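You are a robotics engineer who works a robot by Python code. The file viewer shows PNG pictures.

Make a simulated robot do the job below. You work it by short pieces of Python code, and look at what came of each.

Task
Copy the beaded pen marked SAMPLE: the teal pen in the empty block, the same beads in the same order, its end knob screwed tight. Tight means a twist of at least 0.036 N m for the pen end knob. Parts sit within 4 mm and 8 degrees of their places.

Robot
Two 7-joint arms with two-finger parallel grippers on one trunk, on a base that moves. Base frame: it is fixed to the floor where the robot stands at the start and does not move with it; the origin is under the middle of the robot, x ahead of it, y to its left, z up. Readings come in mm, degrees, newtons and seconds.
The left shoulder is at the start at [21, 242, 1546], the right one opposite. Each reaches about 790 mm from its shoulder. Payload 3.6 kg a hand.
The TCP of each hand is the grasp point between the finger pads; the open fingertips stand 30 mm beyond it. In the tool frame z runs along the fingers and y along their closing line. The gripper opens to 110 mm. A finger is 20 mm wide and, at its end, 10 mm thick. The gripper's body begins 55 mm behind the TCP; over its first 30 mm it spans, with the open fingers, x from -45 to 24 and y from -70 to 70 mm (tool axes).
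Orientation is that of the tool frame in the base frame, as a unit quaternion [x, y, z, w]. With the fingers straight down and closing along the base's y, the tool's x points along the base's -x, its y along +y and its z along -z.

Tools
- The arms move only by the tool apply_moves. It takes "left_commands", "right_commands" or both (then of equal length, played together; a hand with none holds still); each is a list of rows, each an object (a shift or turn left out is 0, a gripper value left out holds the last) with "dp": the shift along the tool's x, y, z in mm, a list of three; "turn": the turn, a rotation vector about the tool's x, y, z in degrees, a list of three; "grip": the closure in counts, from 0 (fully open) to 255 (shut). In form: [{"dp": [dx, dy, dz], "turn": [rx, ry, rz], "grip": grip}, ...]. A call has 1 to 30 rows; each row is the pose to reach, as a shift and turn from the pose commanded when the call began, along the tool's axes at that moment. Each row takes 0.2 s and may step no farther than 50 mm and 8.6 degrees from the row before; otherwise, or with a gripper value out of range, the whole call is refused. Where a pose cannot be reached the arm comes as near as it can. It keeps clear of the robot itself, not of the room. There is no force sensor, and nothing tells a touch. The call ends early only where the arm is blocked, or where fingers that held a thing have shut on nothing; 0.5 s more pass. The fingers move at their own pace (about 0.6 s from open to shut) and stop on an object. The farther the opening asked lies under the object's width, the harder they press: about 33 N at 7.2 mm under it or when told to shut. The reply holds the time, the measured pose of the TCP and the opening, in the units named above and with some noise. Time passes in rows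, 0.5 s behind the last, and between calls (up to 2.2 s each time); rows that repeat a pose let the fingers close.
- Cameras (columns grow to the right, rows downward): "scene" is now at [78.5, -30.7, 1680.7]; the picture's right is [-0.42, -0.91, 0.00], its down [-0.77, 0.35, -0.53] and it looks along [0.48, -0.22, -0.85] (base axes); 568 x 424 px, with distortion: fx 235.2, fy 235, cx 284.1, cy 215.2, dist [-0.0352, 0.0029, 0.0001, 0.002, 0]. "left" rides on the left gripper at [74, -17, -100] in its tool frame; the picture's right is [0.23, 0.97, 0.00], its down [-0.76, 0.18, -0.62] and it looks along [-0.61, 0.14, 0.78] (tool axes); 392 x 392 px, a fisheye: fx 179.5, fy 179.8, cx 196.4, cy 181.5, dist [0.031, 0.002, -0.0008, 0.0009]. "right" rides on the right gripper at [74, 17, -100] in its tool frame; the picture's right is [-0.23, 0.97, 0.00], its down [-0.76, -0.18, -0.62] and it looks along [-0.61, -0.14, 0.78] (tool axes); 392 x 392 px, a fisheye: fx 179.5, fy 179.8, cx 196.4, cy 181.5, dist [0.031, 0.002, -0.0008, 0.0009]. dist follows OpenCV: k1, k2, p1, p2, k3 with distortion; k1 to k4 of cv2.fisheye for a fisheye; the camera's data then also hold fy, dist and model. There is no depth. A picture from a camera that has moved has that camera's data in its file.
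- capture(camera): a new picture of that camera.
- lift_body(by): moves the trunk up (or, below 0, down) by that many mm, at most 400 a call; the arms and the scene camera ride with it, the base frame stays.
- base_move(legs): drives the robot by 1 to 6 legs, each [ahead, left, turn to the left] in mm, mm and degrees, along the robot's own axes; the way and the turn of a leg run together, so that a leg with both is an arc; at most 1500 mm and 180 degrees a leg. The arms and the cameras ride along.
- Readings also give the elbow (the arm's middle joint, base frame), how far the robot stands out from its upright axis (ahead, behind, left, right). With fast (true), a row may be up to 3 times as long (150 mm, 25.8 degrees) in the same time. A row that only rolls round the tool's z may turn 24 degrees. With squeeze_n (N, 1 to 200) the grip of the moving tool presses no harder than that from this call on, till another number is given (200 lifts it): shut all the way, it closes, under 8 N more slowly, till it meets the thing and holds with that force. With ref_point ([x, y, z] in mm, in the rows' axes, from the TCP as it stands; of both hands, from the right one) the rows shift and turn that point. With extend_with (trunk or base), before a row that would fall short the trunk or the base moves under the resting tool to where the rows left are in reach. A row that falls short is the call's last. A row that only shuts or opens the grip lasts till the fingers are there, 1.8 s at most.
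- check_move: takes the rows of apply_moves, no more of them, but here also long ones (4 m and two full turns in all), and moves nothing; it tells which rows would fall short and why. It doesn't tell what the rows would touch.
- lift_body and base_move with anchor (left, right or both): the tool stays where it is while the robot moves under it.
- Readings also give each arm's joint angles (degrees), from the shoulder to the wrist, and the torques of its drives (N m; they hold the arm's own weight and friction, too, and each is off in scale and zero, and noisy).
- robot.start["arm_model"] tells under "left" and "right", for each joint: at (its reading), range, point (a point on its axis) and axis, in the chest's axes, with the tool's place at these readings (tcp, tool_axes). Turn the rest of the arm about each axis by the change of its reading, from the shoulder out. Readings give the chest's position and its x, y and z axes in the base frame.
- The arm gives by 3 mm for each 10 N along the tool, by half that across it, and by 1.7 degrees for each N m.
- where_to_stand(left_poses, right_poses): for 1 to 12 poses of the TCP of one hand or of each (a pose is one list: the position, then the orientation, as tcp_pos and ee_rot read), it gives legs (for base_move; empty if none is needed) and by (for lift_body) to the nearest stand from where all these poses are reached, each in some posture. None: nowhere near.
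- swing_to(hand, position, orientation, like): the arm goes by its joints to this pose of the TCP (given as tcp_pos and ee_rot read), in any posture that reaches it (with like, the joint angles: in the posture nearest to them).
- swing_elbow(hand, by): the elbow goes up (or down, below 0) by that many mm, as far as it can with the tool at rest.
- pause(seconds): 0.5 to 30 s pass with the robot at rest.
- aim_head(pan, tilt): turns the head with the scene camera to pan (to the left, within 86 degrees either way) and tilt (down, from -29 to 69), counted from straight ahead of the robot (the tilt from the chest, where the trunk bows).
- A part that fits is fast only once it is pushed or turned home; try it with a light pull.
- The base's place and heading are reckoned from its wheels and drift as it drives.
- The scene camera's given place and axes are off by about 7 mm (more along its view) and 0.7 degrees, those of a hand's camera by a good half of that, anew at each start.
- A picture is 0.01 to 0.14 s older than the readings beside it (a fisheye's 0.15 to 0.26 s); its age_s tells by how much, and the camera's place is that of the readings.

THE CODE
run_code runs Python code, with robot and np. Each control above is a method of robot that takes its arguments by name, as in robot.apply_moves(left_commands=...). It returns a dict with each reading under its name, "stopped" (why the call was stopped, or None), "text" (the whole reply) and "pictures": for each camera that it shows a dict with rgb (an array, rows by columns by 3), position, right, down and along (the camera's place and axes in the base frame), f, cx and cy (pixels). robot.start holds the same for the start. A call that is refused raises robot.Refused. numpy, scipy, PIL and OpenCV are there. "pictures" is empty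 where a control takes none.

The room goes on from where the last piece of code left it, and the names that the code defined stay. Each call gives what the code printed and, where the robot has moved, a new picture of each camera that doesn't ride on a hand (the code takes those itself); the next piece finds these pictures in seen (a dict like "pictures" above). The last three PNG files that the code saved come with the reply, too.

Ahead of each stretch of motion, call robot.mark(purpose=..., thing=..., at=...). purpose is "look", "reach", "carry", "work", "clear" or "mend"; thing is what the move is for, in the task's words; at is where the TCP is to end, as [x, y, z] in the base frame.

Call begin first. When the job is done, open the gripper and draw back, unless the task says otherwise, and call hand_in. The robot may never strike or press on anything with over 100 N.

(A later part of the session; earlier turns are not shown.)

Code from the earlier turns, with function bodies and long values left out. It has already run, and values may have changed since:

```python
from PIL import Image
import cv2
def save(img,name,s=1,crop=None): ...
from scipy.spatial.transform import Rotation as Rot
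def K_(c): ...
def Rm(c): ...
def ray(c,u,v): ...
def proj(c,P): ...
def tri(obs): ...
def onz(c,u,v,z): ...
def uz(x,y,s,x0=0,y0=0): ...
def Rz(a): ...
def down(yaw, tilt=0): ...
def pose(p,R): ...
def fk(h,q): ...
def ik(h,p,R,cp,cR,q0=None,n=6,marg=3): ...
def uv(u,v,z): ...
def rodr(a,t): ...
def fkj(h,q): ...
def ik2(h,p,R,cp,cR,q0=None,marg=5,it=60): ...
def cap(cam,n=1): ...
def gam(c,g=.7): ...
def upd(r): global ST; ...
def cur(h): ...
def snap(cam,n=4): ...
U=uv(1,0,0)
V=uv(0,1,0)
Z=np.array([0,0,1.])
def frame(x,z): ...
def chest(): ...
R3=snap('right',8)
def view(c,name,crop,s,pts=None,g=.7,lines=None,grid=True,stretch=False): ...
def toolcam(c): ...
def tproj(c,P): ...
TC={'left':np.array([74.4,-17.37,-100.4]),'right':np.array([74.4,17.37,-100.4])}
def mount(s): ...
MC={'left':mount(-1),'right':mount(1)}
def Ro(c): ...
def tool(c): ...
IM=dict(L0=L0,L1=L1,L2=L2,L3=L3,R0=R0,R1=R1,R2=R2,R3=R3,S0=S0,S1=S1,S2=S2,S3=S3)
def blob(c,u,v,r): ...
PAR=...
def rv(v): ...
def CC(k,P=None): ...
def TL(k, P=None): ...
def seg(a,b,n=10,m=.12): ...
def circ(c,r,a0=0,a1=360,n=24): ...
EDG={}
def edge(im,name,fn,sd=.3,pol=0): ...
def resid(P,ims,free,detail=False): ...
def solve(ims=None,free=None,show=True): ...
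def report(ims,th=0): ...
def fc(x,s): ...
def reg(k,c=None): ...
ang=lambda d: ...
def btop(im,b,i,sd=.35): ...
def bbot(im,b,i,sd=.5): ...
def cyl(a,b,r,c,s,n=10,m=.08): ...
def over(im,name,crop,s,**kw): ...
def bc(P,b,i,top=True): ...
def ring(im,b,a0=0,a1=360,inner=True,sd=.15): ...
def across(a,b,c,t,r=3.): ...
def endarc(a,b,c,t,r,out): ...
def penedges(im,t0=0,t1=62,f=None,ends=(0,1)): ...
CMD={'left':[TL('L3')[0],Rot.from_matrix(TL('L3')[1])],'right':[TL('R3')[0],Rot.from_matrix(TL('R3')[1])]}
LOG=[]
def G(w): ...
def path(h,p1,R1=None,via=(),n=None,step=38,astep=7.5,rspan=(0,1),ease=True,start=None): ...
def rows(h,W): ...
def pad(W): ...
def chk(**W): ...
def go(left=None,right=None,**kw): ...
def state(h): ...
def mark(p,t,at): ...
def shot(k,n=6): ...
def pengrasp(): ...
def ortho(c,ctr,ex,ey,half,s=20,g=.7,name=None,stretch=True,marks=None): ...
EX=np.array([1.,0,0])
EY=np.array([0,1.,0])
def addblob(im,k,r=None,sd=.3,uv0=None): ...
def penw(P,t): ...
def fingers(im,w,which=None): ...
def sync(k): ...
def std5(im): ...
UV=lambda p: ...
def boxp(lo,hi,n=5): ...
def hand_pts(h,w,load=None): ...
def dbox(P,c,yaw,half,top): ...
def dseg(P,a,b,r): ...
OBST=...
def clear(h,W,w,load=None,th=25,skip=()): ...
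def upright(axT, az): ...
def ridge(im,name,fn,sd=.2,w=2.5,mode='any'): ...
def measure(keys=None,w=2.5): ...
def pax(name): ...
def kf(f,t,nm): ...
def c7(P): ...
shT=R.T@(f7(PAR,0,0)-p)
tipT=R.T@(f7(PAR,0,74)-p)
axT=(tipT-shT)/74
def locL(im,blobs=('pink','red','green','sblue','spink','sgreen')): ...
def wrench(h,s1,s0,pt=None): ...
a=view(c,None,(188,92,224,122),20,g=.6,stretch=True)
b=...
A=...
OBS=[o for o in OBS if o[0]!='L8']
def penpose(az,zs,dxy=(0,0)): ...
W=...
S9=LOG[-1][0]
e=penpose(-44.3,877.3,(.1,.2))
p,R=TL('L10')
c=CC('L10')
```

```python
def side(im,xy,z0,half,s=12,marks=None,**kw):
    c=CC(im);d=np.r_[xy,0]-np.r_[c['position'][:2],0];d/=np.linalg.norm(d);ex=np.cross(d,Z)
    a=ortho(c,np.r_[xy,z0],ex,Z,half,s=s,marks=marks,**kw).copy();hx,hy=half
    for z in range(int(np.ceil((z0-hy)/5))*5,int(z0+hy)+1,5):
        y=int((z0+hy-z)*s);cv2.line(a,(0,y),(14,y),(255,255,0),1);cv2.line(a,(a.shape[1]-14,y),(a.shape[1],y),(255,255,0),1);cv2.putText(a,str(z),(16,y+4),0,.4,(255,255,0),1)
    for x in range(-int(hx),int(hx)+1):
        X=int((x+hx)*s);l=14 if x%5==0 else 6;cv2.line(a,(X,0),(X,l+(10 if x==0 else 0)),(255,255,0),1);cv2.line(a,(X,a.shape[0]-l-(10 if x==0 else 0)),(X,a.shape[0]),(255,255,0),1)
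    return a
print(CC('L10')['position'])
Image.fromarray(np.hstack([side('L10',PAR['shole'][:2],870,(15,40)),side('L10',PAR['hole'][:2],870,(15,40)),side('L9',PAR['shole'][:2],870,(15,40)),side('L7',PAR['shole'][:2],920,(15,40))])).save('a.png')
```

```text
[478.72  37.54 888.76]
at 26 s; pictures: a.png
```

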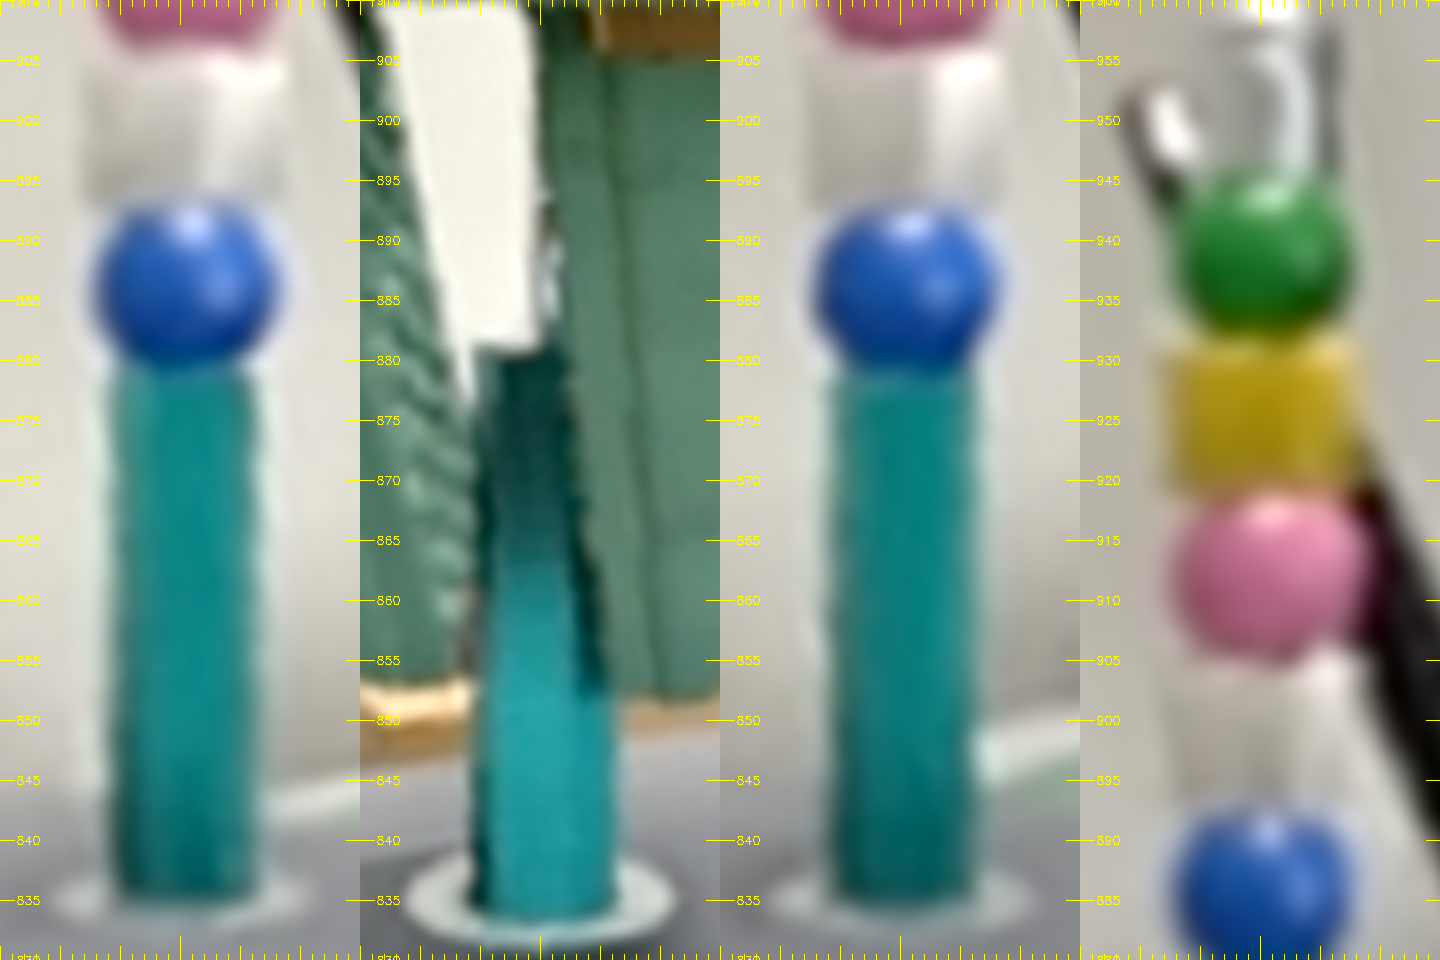

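```python
mark('work','teal pen',penpose(-44.3,879)[0])
e=penpose(-44.3,871.5,(.4,.4));go(left=path('left',e[0],e[1],n=3));shot('L11');print(wrench('left',LOG[-1][0],S9,shT+62*axT))
locL('L11',('pink','green'))
p,R=TL('L11');c=CC('L11');print(p+R@shT,p+R@tipT)
Image.fromarray(np.hstack([side('L11',PAR['shole'][:2],870,(15,40)),side('L11',PAR['hole'][:2],870,(15,40))])).save('a.png')
```

```text
{'left': 3} every row is in reach
t 26.6 left cmd [577.56 -34.72 871.18] err [-0.96 -1.28  7.32] [-0.54 -0.54  0.14] w 11.3 
  q [0.8, 44.3, -40.6, 118.3, 23.7, -40.6, 31.0] tq [-0.96, 4.36, -0.37, 0.69, 0.41, -0.71, -0.05] elbow [298.9, 295.7, 1049.5] chest [209.5, -140.9, 1289.9]
L11 cam-derived err [-1.69 -1.38  7.46] [-0.52 -0.62 -0.01]
(array([-4.57,  5.85, 20.01]), array([-0.86, -0.41,  0.07,  0.21, -0.08,  0.01,  0.02]))
L11 pink blob off [0.12 0.77]
L11 green blob off [-0.55 -0.03]
cost 3.6
nL11 [ 0.22  0.97 -0.5   0.07 -0.01  0.02] +- [0.43 0.34 0.37 0.1  0.12 0.09]
vis-cmd [-1.45 -0.37  6.89] [-0.45 -0.63  0.01]
[593.58 -52.43 878.72] [594.4  -53.02 804.73]
at 27 s; pictures: scene, a.png
```

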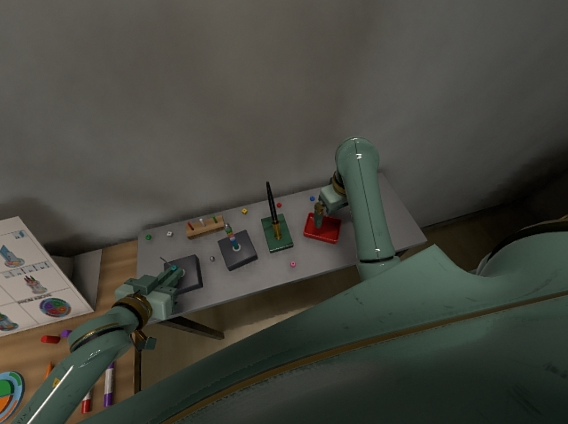

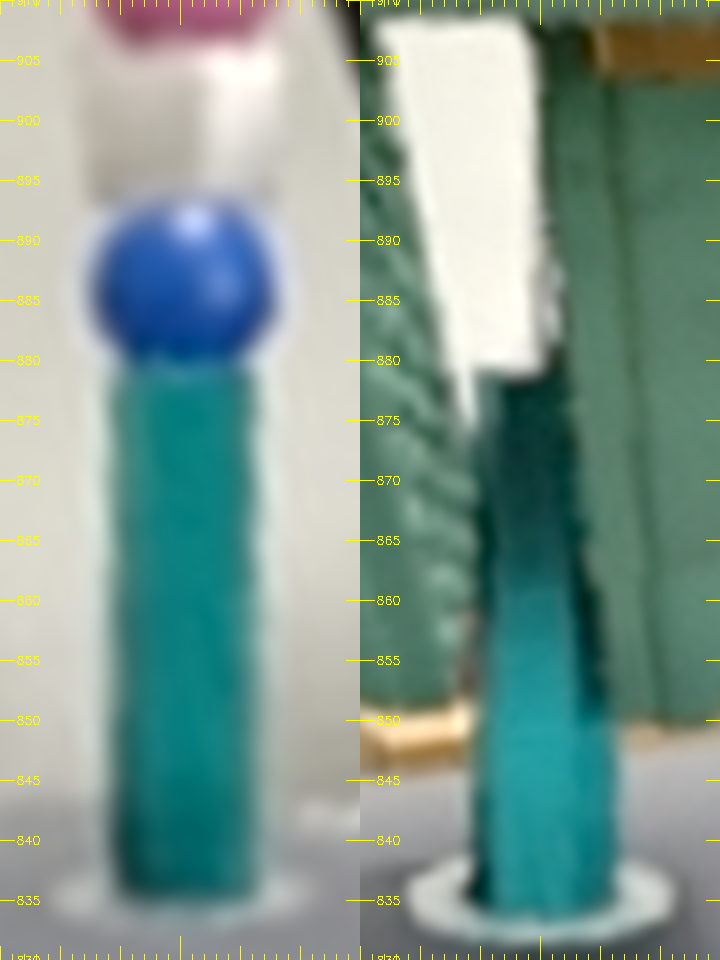

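```python
e=penpose(-44.3,880.5,(0,0));mark('work','teal pen',e[0]);go(left=path('left',e[0],e[1],n=3));shot('L12');print(wrench('left',LOG[-1][0],S9,shT+62*axT))
locL('L12',('pink','green'))
p,R=TL('L12');print(p+R@shT,p+R@tipT)
Image.fromarray(np.hstack([side('L12',PAR['shole'][:2],870,(15,40)),side('L12',PAR['hole'][:2],870,(15,40))])).save('a.png')
zt=PAR['zt'][0]
Image.fromarray(np.vstack([np.hstack([ortho(CC(k),np.r_[PAR['wh'][:2],zt+13],EX,EY,13,s=16) for k in ('L4','L5','L6')]),np.hstack([ortho(CC(k),np.r_[PAR['yellow'][:2],zt+13],EX,EY,13,s=16) for k in ('L2','L3','S7')])])).save('b.png')
```

```text
{'left': 3} every row is in reach
t 28.2 left cmd [577.16 -35.12 880.18] err [-0.36 -0.98 -0.58] [0.08 0.15 0.03] w 11.3 
  q [1.4, 44.5, -40.7, 119.0, 25.0, -42.4, 31.4] tq [5.26, 5.2, 3.0, 7.33, -0.02, 0.63, 0.07] elbow [304.0, 297.0, 1051.4] chest [211.6, -141.3, 1290.2]
L12 cam-derived err [ 0.52 -2.12  1.09] [-0.05  0.08  0.05]
(array([ 1.4 , -0.86, -1.2 ]), array([ 1.19, -0.11, -0.46,  0.28,  0.01, -0.08,  0.16]))
L12 pink blob off [0.26 0.79]
L12 green blob off [-0.62  0.13]
cost 3.2
nL12 [-0.64  1.71 -1.55  0.08 -0.   -0.05] +- [0.43 0.35 0.37 0.1  0.12 0.09]
vis-cmd [-0.19 -0.49 -0.55] [0.03 0.08 0.  ]
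[594.45 -52.96 879.91] [594.35 -52.93 805.91]
at 28 s; pictures: scene, a.png, b.png
```

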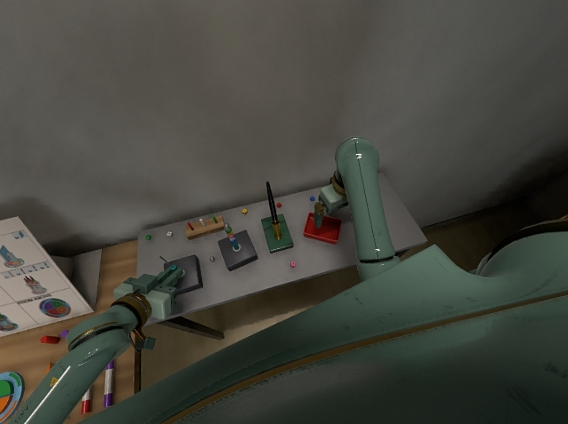

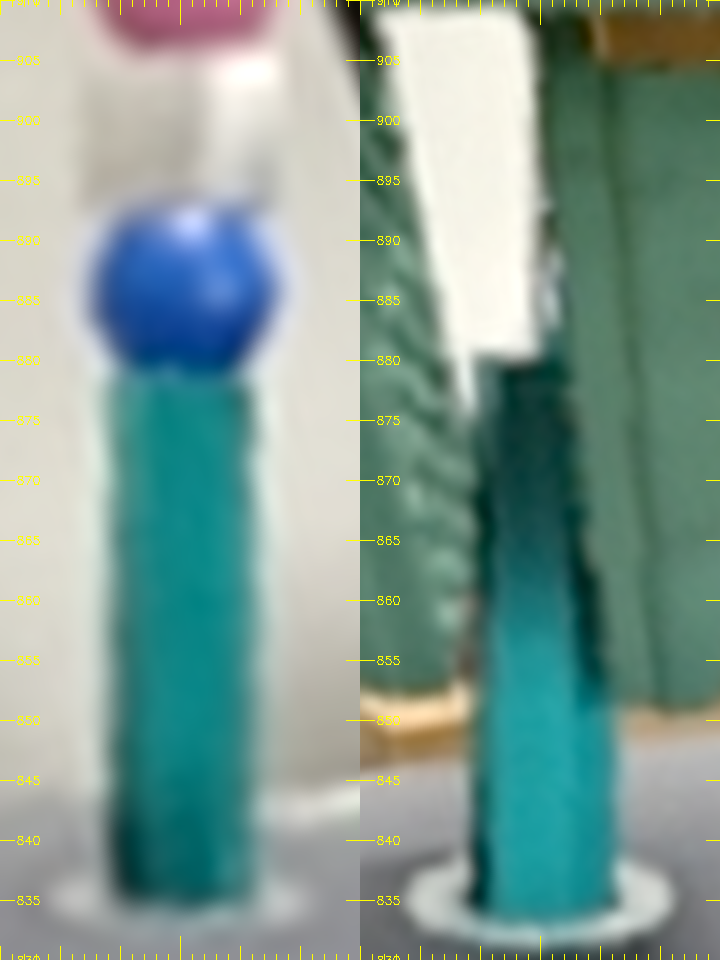

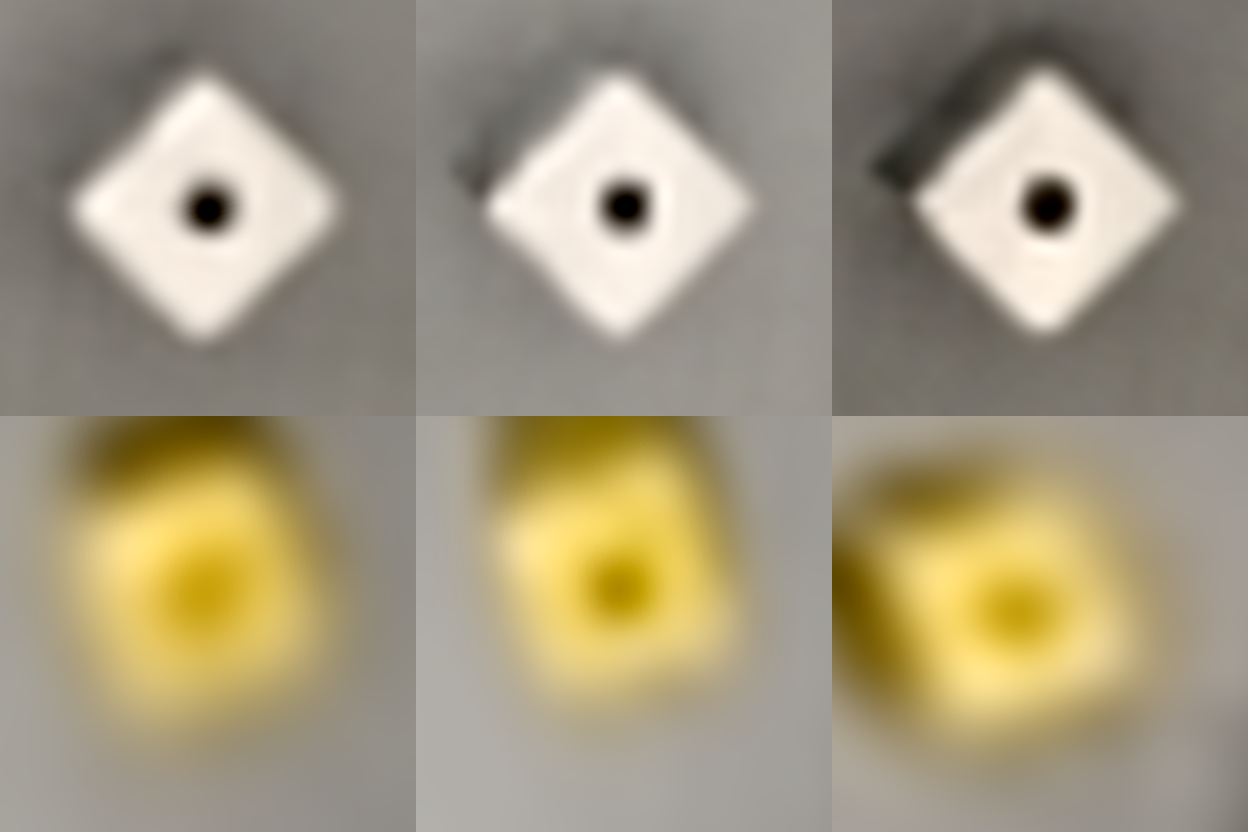

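```python
e=penpose(-44.3,882.2,(0,0));mark('work','teal pen',e[0]);go(left=[e]);shot('L13');print(wrench('left',LOG[-1][0],S9,shT+62*axT))
locL('L13',('pink','green'))
p,R=TL('L13');print(p+R@shT,p+R@tipT)
Image.fromarray(np.hstack([side('L13',PAR['shole'][:2],870,(15,40)),side('L13',PAR['hole'][:2],870,(15,40))])).save('a.png')
```

```text
{'left': 1} every row is in reach
t 28.8 left cmd [577.16 -35.12 881.88] err [ 0.74 -0.38  0.42] [-0.07  0.2   0.08] w 11.3 
  q [1.5, 44.6, -40.7, 119.2, 25.3, -42.7, 31.5] tq [5.15, 5.37, 3.74, 7.66, -0.1, 0.62, 0.0] elbow [306.2, 297.1, 1054.4] chest [211.5, -141.3, 1290.2]
L13 cam-derived err [ 1.14 -2.59  0.22] [-0.04  0.06 -0.16]
(array([ 2.05, -2.15, -3.01]), array([ 0.83, -0.3 , -0.14,  0.27,  0.02, -0.07,  0.1 ]))
L13 pink blob off [0.14 1.14]
L13 green blob off [-0.86  0.58]
cost 3.9
nL13 [-1.07  2.1  -1.15  0.04  0.03  0.1 ] +- [0.44 0.34 0.38 0.1  0.12 0.09]
vis-cmd [ 0.2  -0.31 -1.05] [ 0.    0.09 -0.05]
[594.82 -52.8  881.12] [594.7  -52.79 807.12]
at 29 s; pictures: scene, a.png
```

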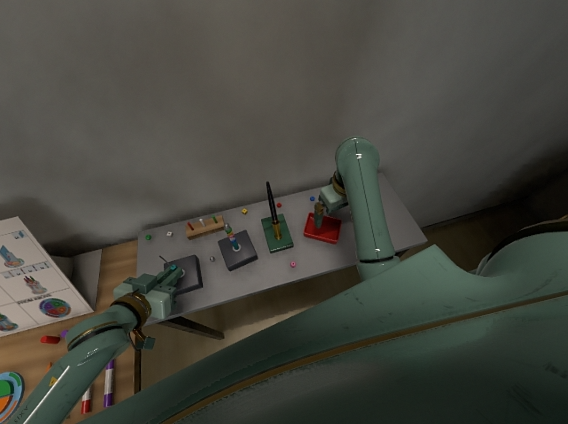

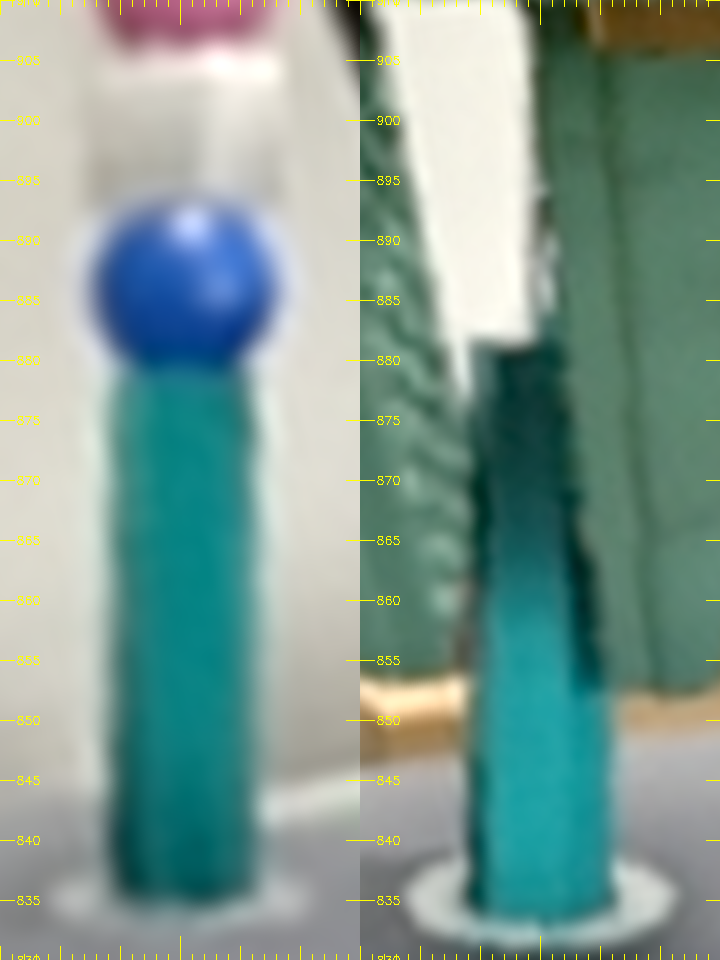

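```python
e=penpose(-44.3,877.3,(.1,.1));mark('work','teal pen',e[0]);go(left=path('left',e[0],e[1],n=2));shot('L14');print(wrench('left',LOG[-1][0],S9,shT+62*axT))
locL('L14',('pink','green'))
p,R=TL('L14');print(p+R@shT,p+R@tipT)
Image.fromarray(np.hstack([side('L14',PAR['shole'][:2],870,(15,40)),side('L14',PAR['hole'][:2],870,(15,40))])).save('a.png')
```

```text
{'left': 2} every row is in reach
t 29.3 left cmd [577.26 -35.02 876.98] err [ 1.14 -0.78  1.22] [-0.14 -0.1  -0.06] w 11.3 
  q [1.3, 44.4, -40.8, 118.6, 24.7, -41.8, 31.2] tq [3.76, 4.71, 3.17, 5.71, -0.04, 0.47, -0.03] elbow [304.6, 295.5, 1049.6] chest [211.4, -141.3, 1290.2]
L14 cam-derived err [ 0.66 -1.94  3.03] [-0.17 -0.08 -0.  ]
(array([-1.3 ,  1.34,  3.86]), array([ 0.05, -0.28,  0.21,  0.12, -0.  , -0.03,  0.07]))
L14 pink blob off [0.96 0.2 ]
L14 green blob off [-1.01 -0.18]
cost 4.1
nL14 [-0.97  1.91 -0.36  0.05 -0.01 -0.03] +- [0.45 0.35 0.37 0.1  0.12 0.1 ]
vis-cmd [-0.35 -0.08  2.62] [-0.12 -0.08 -0.04]
[594.38 -52.46 879.98] [594.48 -52.62 805.98]
at 29 s; pictures: scene, a.png
```

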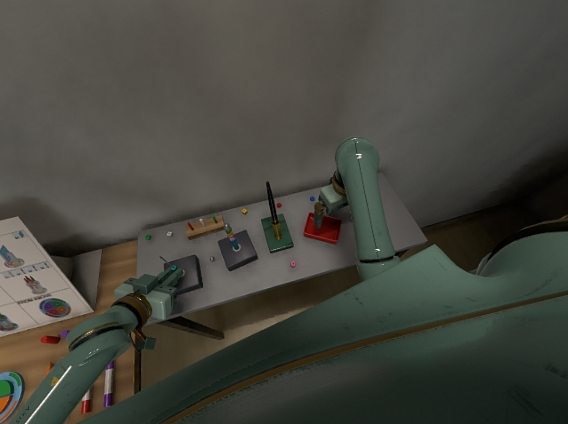

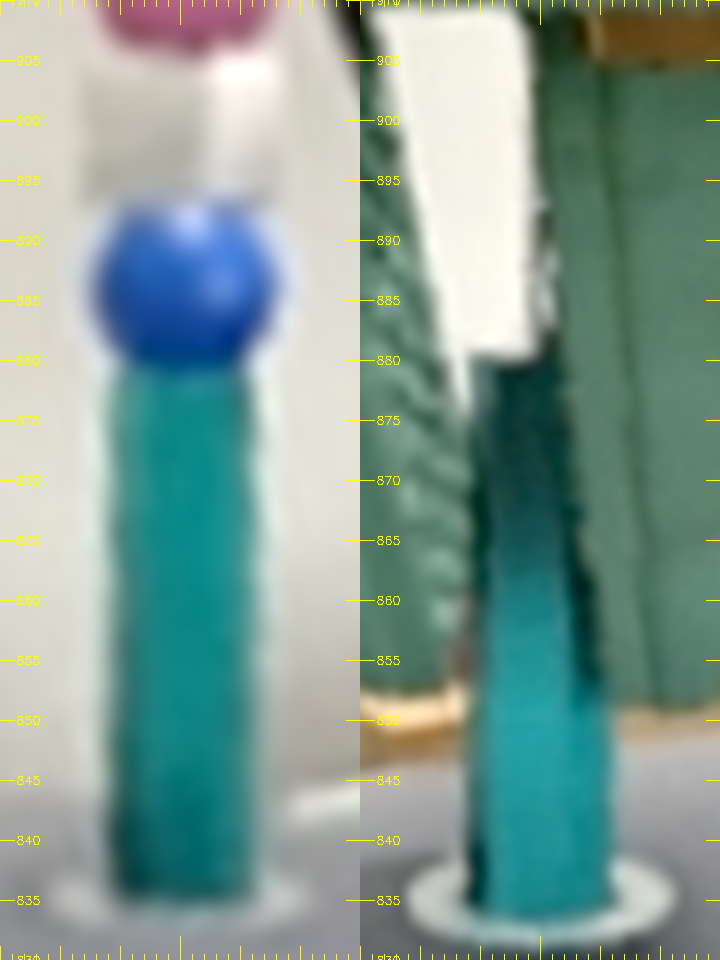

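```python
def boxl(lo,hi):
    L=[];import itertools
    for ax in range(3):
        o=[i for i in range(3) if i!=ax]
        for a,b in itertools.product((0,1),(0,1)):
            p=np.zeros((2,3));p[:,ax]=lo[ax],hi[ax];p[:,o[0]]=(lo,hi)[a][o[0]];p[:,o[1]]=(lo,hi)[b][o[1]];L.append(seg(p[0],p[1],6,0))
    return L
BX=boxl([-24,-62,-115],[24,62,-72])+boxl([-45,-22,-90],[-24,22,-58])
p,R=TL('L7');c=CC('S7');a=view(c,None,(80,245,180,335),8);b=view(c,None,(80,245,180,335),8,lines=[proj(c,p+l@R.T) for l in BX]);Image.fromarray(np.hstack([a,b])).save('a.png')
p,R=TL('R3');c=CC('L7');a=view(c,None,(20,130,110,210),8);b=view(c,None,(20,130,110,210),8,lines=[proj(c,p+l@R.T) for l in BX]);Image.fromarray(np.hstack([a,b])).save('b.png')
from scipy.ndimage import gaussian_filter as gf
def wallim(k,u,vr=(-450,250),zr=(810,1250),s=.6):
    c=CC(k);vs=np.arange(vr[1],vr[0],-1/s);zs=np.arange(zr[1],zr[0],-1/s);Vv,Zz=np.meshgrid(vs,zs);P=u*U+Vv[...,None]*V+Zz[...,None]*Z
    q=proj(c,P.reshape(-1,3)).reshape(*Vv.shape,2).astype(np.float32);return np.log(cv2.remap(c['rgbf'].mean(2).astype(np.float32),q[...,0],q[...,1],cv2.INTER_LINEAR)+1)
ks=['S0','S2','S3','L2','L3','L4','L7','R2','R1'];A=[]
for k in ks:
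    a=wallim(k,780);a=gf(a,2)-gf(a,14);A.append(np.clip(128+a*4000,0,255).astype(np.uint8))
Image.fromarray(np.vstack([np.hstack(A[i:i+3]) for i in (0,3,6)])).save('c.png')
```

```text
at 29 s; pictures: a.png, b.png, c.png
```

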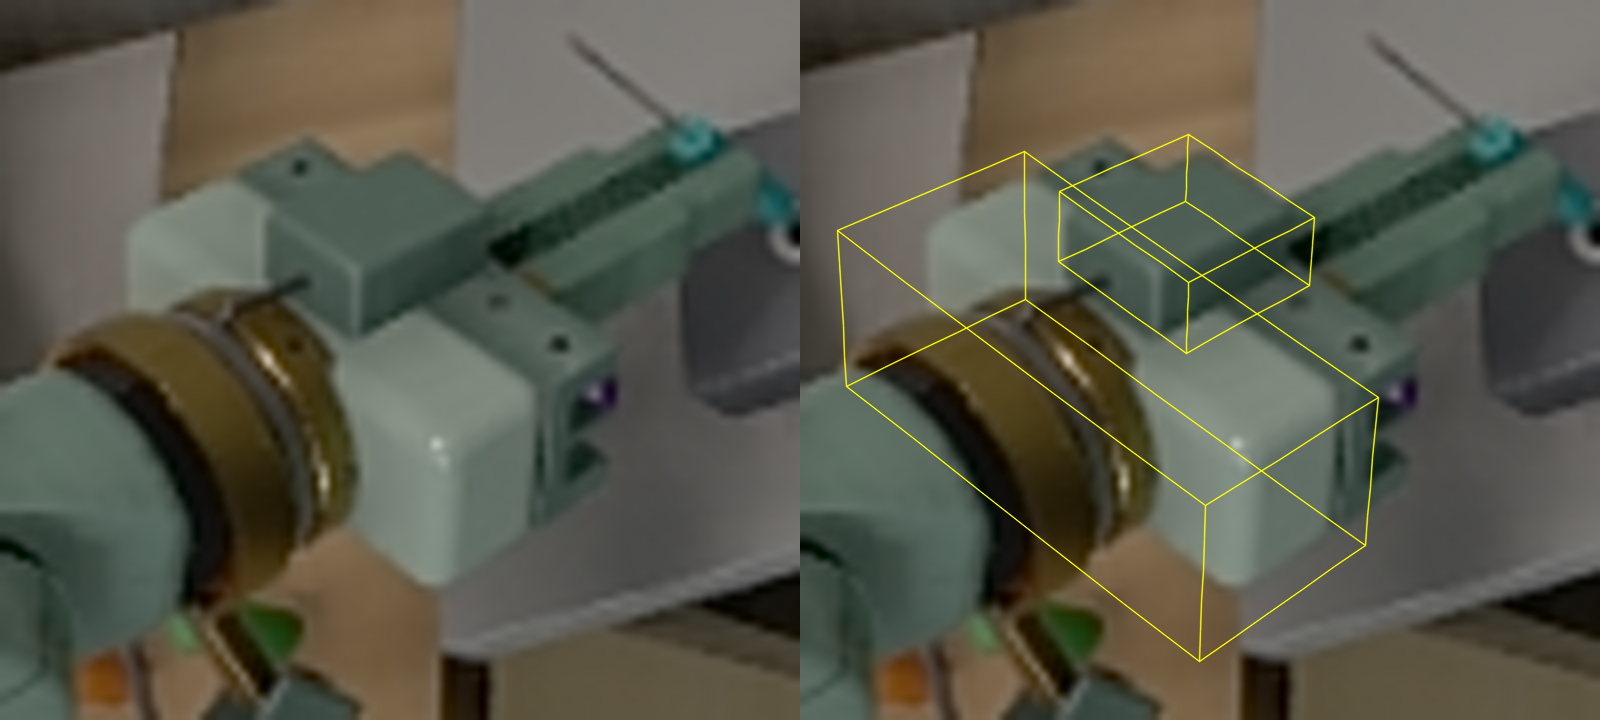

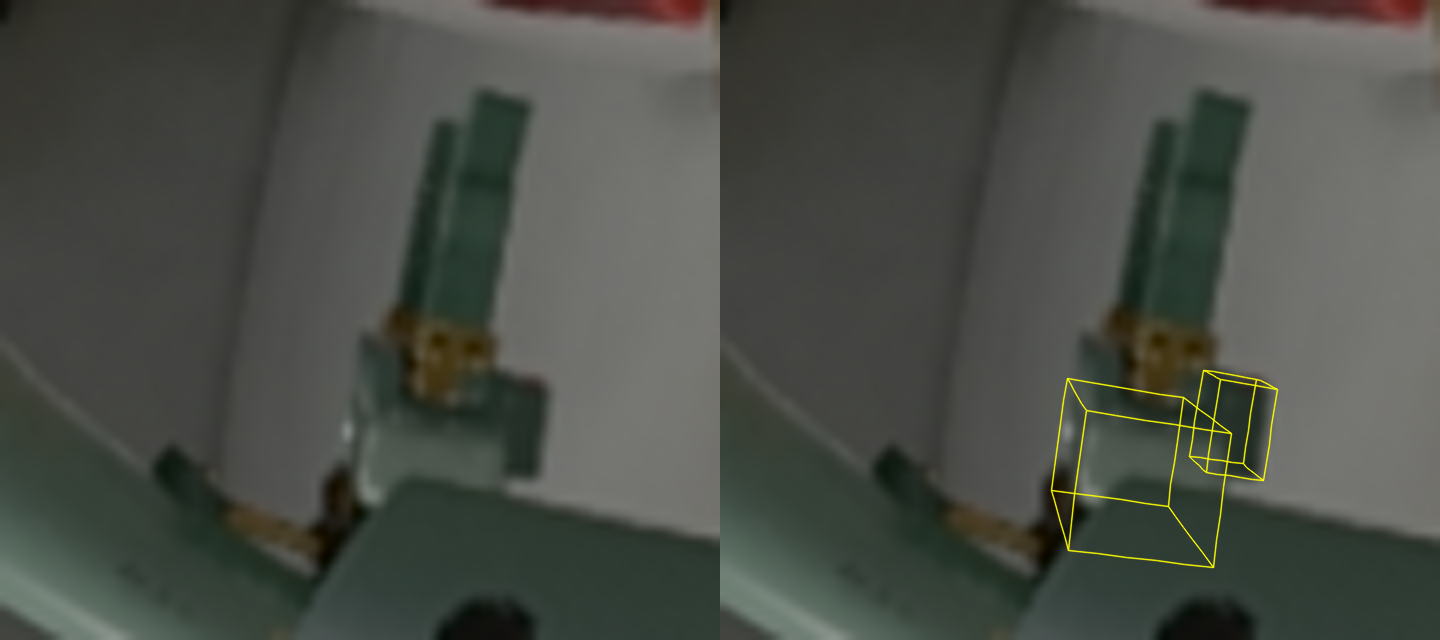

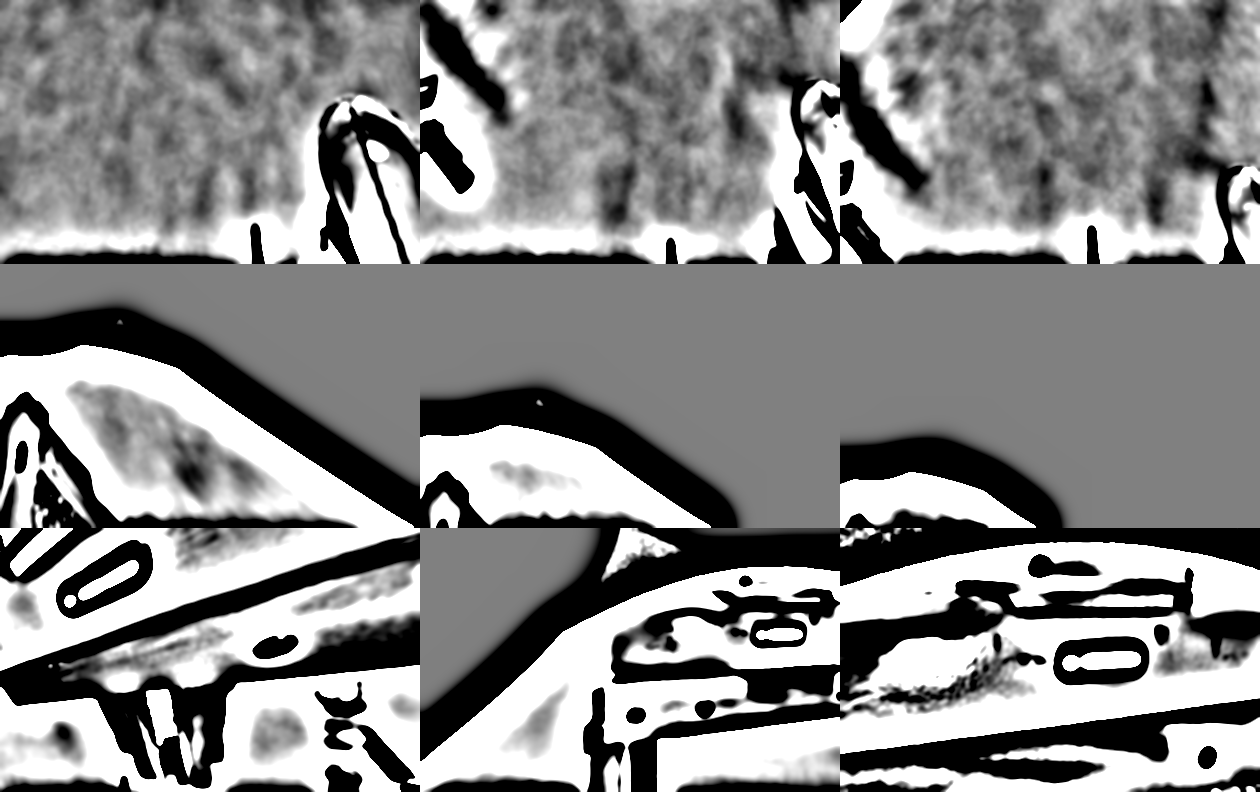

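```python
shot('R4',8)
for k in [(326.8,66.8,7),(218.2,201.2,5)]:print(np.array(blob(R3,*k)),np.array(blob(IM['R4'],*k)))
print(np.array([s['right_tcp_pos'] for s,_ in LOG]));print(np.array([s['right_joint torques'] for s,_ in LOG]).std(0),np.array([s['right_joint angles'] for s,_ in LOG]).std(0))
print('desk top',tri([(CC('L2'),*uz(521,52,3)),(CC('S3'),267.3,181.2)]))
print('desk collar',tri([(CC('L2'),*uz(586,165,3)),(CC('R2'),*uz(886,385,3)),(CC('L7'),*uz(459,568,4))]))
print('desk base',tri([(CC('L2'),*uz(604,207,3)),(CC('R2'),*uz(856,322,3)),(CC('L7'),*uz(446,480,4))]))
print('plate',[onz(CC('R2'),*uz(*a,3),813) for a in [(814,264),(911,272),(884,427)]],'tray',[onz(CC('R2'),*uz(*a,3),822) for a in [(610,217),(752,307),(686,401),(548,323)]])
print('knob',tri([(CC('L5'),*uz(1045,400,6,80,0)),(CC('L3'),*uz(500,820,7,130,0)),(CC('R2'),*uz(728,503,14,305,75))]))
```

```text
R4 cam-derived err [-0.77  0.54  0.34] [-0.04  0.23  0.06]
[326.88  66.82   6.62] [327.32  67.74   6.62]
[218.23 201.2    5.11] [218.6  202.01   5.08]
[[ 495.5 -476.5  896. ]
 [ 495.4 -476.5  896. ]
 [ 495.4 -476.4  896. ]
 [ 495.4 -476.5  896. ]
 [ 493.6 -475.7  895.7]
 [ 493.8 -476.1  895.5]
 [ 493.8 -476.   895.6]
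 [ 493.4 -475.   895.4]
 [ 494.1 -476.6  895.4]
 [ 494.1 -476.6  895.3]
 [ 494.  -476.6  895.4]]
[0.12 0.17 0.06 0.1  0.02 0.03 0.01] [0.04 0.05 0.04 0.   0.   0.08 0.04]
desk top (array([ 628.1 , -346.37,  965.21]), [1.8, 1.8])
desk collar (array([ 572.64, -328.36,  861.51]), [1.2, 0.9, 1.2])
desk base (array([ 551.17, -321.6 ,  815.62]), [1.1, 1.8, 2.0])
plate [array([ 507.33, -342.07,  813.  ]), array([ 526.64, -277.59,  813.  ]), array([ 632.02, -309.48,  813.  ])] tray [array([ 446.03, -448.58,  822.  ]), array([ 520.25, -387.9 ,  822.  ]), array([ 565.9 , -442.09,  822.  ]), array([ 490.54, -502.87,  822.  ])]
knob (array([ 598.38, -135.79,  811.38]), [0.8, 0.8, 1.6])
at 29 s; pictures: none, as the robot has not moved
```

```python
def hand_pts(h,w,load=None):
    a=np.radians(np.arange(0,360,20));cy=lambda r,z:np.stack([r*np.cos(a),r*np.sin(a),0*a+z],1)
    D={'fing':np.vstack([boxp([-10,w/2,10],[10,w/2+10,30],4),boxp([-10,-w/2-10,10],[10,-w/2,30],4),boxp([-10,w/2,-55],[10,w/2+15,10],6),boxp([-10,-w/2-15,-55],[10,-w/2,10],6)]),
       'body':np.vstack([boxp([-24,-57,-103],[24,57,-55],9),boxp([-45,-20,-90],[-24,20,-57],4)]),'wrist':np.vstack([cy(36,-110),cy(42,-130),cy(42,-150),cy(50,-175),cy(52,-200),cy(45,-225)]),
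       'cam':TC[h]+boxp([-16,-16,-34],[16,16,2],4)@MC[h].T}
    if load is not None:D['load']=load
    return D
OBST['wall']=lambda P:770-P@U
OBST['table']=lambda P:dbox(P,uv(630,-165,0),-16.3,[137,405],PAR['zt'][0])
OBST['deskpen']=lambda P:np.minimum(dseg(P,[551,-321.6,815],[627,-346,966],8),dbox(P,[569.5,-326],-16.5,[56,35],815))
OBST['tray']=lambda P:dbox(P,[506,-445],-50,[36,49],824)
OBST['mypen']=lambda P:np.minimum(dseg(P,[594.6,-52.5,835],[594.6,-52.5,875],6),dseg(P,[594.6,-52.5,835],[594.6,-52.5,950],1.3))
mark('work','teal pen',penpose(-44.3,879)[0])
go(left=[penpose(-44.3,874,(.2,.1)),penpose(-44.3,872,(.3,.1)),penpose(-44.3,872,(.3,.1)),penpose(-44.3,875.5,(.2,.1)),penpose(-44.3,878.3,(.1,.1))])
p0,R0_=CMD['left'];hd=Rz(-44.3).apply([1,0,0]);lt=Rz(-44.3).apply([0,1,0])
pw=np.r_[PAR['hole'][:2],950]-72*hd+58*lt
mark('clear','teal pen',pw)
go(left=[[p0,R0_,G(30)]])
BT=np.array([4,0,26.0])
def beadpose(b,R,bt=None): return np.array(b)-R.apply(BT if bt is None else bt)
p,R=TL('R4');CMD['right']=[p+[.5,-.4,-1],Rot.from_matrix(R)]
Rb=down(-16.3,20);pb_=beadpose(PAR['blue'],Rb)
WL=path('left',pw,R0_,via=[p0-45*hd+[0,0,25]],n=7);clear('left',WL,30)
WR=path('right',pb_+[0,0,20],Rb,via=[pb_+[-15,4,62]],n=7);WR[0][2]=G(28);clear('right',WR,60)
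mark('reach','blue bead',pb_)
go(left=WL,right=WR);shot('L15',10);shot('R15',8)
view(CC('L15'),'a.png',(0,0,392,260),4,pts=proj(CC('L15'),[PAR['hole'],np.r_[PAR['hole'][:2],879.3],np.r_[PAR['hole'][:2],951]]))
view(CC('R15'),'b.png',(0,0,392,260),4,pts=proj(CC('R15'),[PAR['blue'],PAR['red'],PAR['pink']]));
```

```text
{'left': 5} every row is in reach
t 30.6 left cmd [577.26 -35.02 877.98] err [ 0.74 -0.58  0.32] [-0.14 -0.1  -0.06] w 11.3 
  q [1.0, 44.5, -40.6, 118.8, 24.6, -41.8, 31.2] tq [4.41, 5.23, 3.06, 7.49, -0.06, 0.53, 0.01] elbow [304.6, 295.5, 1049.6] chest [211.7, -141.4, 1290.0]
{'left': 1} every row is in reach
t 31.2 left cmd [577.26 -35.02 877.98] err [ 0.94 -0.48  0.12] [-0.08  0.05 -0.04] w 30.6 
  q [1.2, 44.5, -40.7, 118.7, 24.8, -41.9, 31.2] tq [4.5, 4.34, 3.01, 7.36, -0.08, 0.66, 0.04] elbow [304.6, 295.5, 1049.6] chest [211.6, -141.3, 1290.1]
clearance {('fing', 'block'): (18.7, 0.5), ('fing', 'mypen'): (8.4, 0.5)}
clearance {('fing', 'table'): (20.8, 7)}
{'left': 7, 'right': 7} every row is in reach
t 33.4 left cmd [583.62  39.33 950.  ] err [ 0.68 -1.13  0.3 ] [-0.08  0.05 -0.04] w 30.6 
  q [-1.5, 65.1, -32.7, 129.5, 35.4, -37.2, 34.9] tq [3.43, 7.8, 4.18, 5.89, -0.15, 0.69, -0.1] elbow [311.5, 366.7, 1142.5] chest [211.6, -141.3, 1290.2]
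t 33.4 right cmd [ 603.95 -486.37  853.29] err [-1.35  0.17 -0.59] [-0.43 -0.2  -0.01] w 28.5 
  q [11.4, 11.5, -4.9, 98.2, 38.9, -102.4, 46.2] tq [7.52, 2.84, 1.38, 7.17, -0.1, 0.25, -0.09] elbow [256.7, -452.8, 986.3] chest [211.6, -141.3, 1290.2]
L15 cam-derived err [ 2.88 -2.68  0.22] [-0.05  0.11 -0.01]
R15 cam-derived err [-0.65  1.4   1.4 ] [-0.37 -0.18  0.  ]
at 33 s; pictures: scene, a.png, b.png
```

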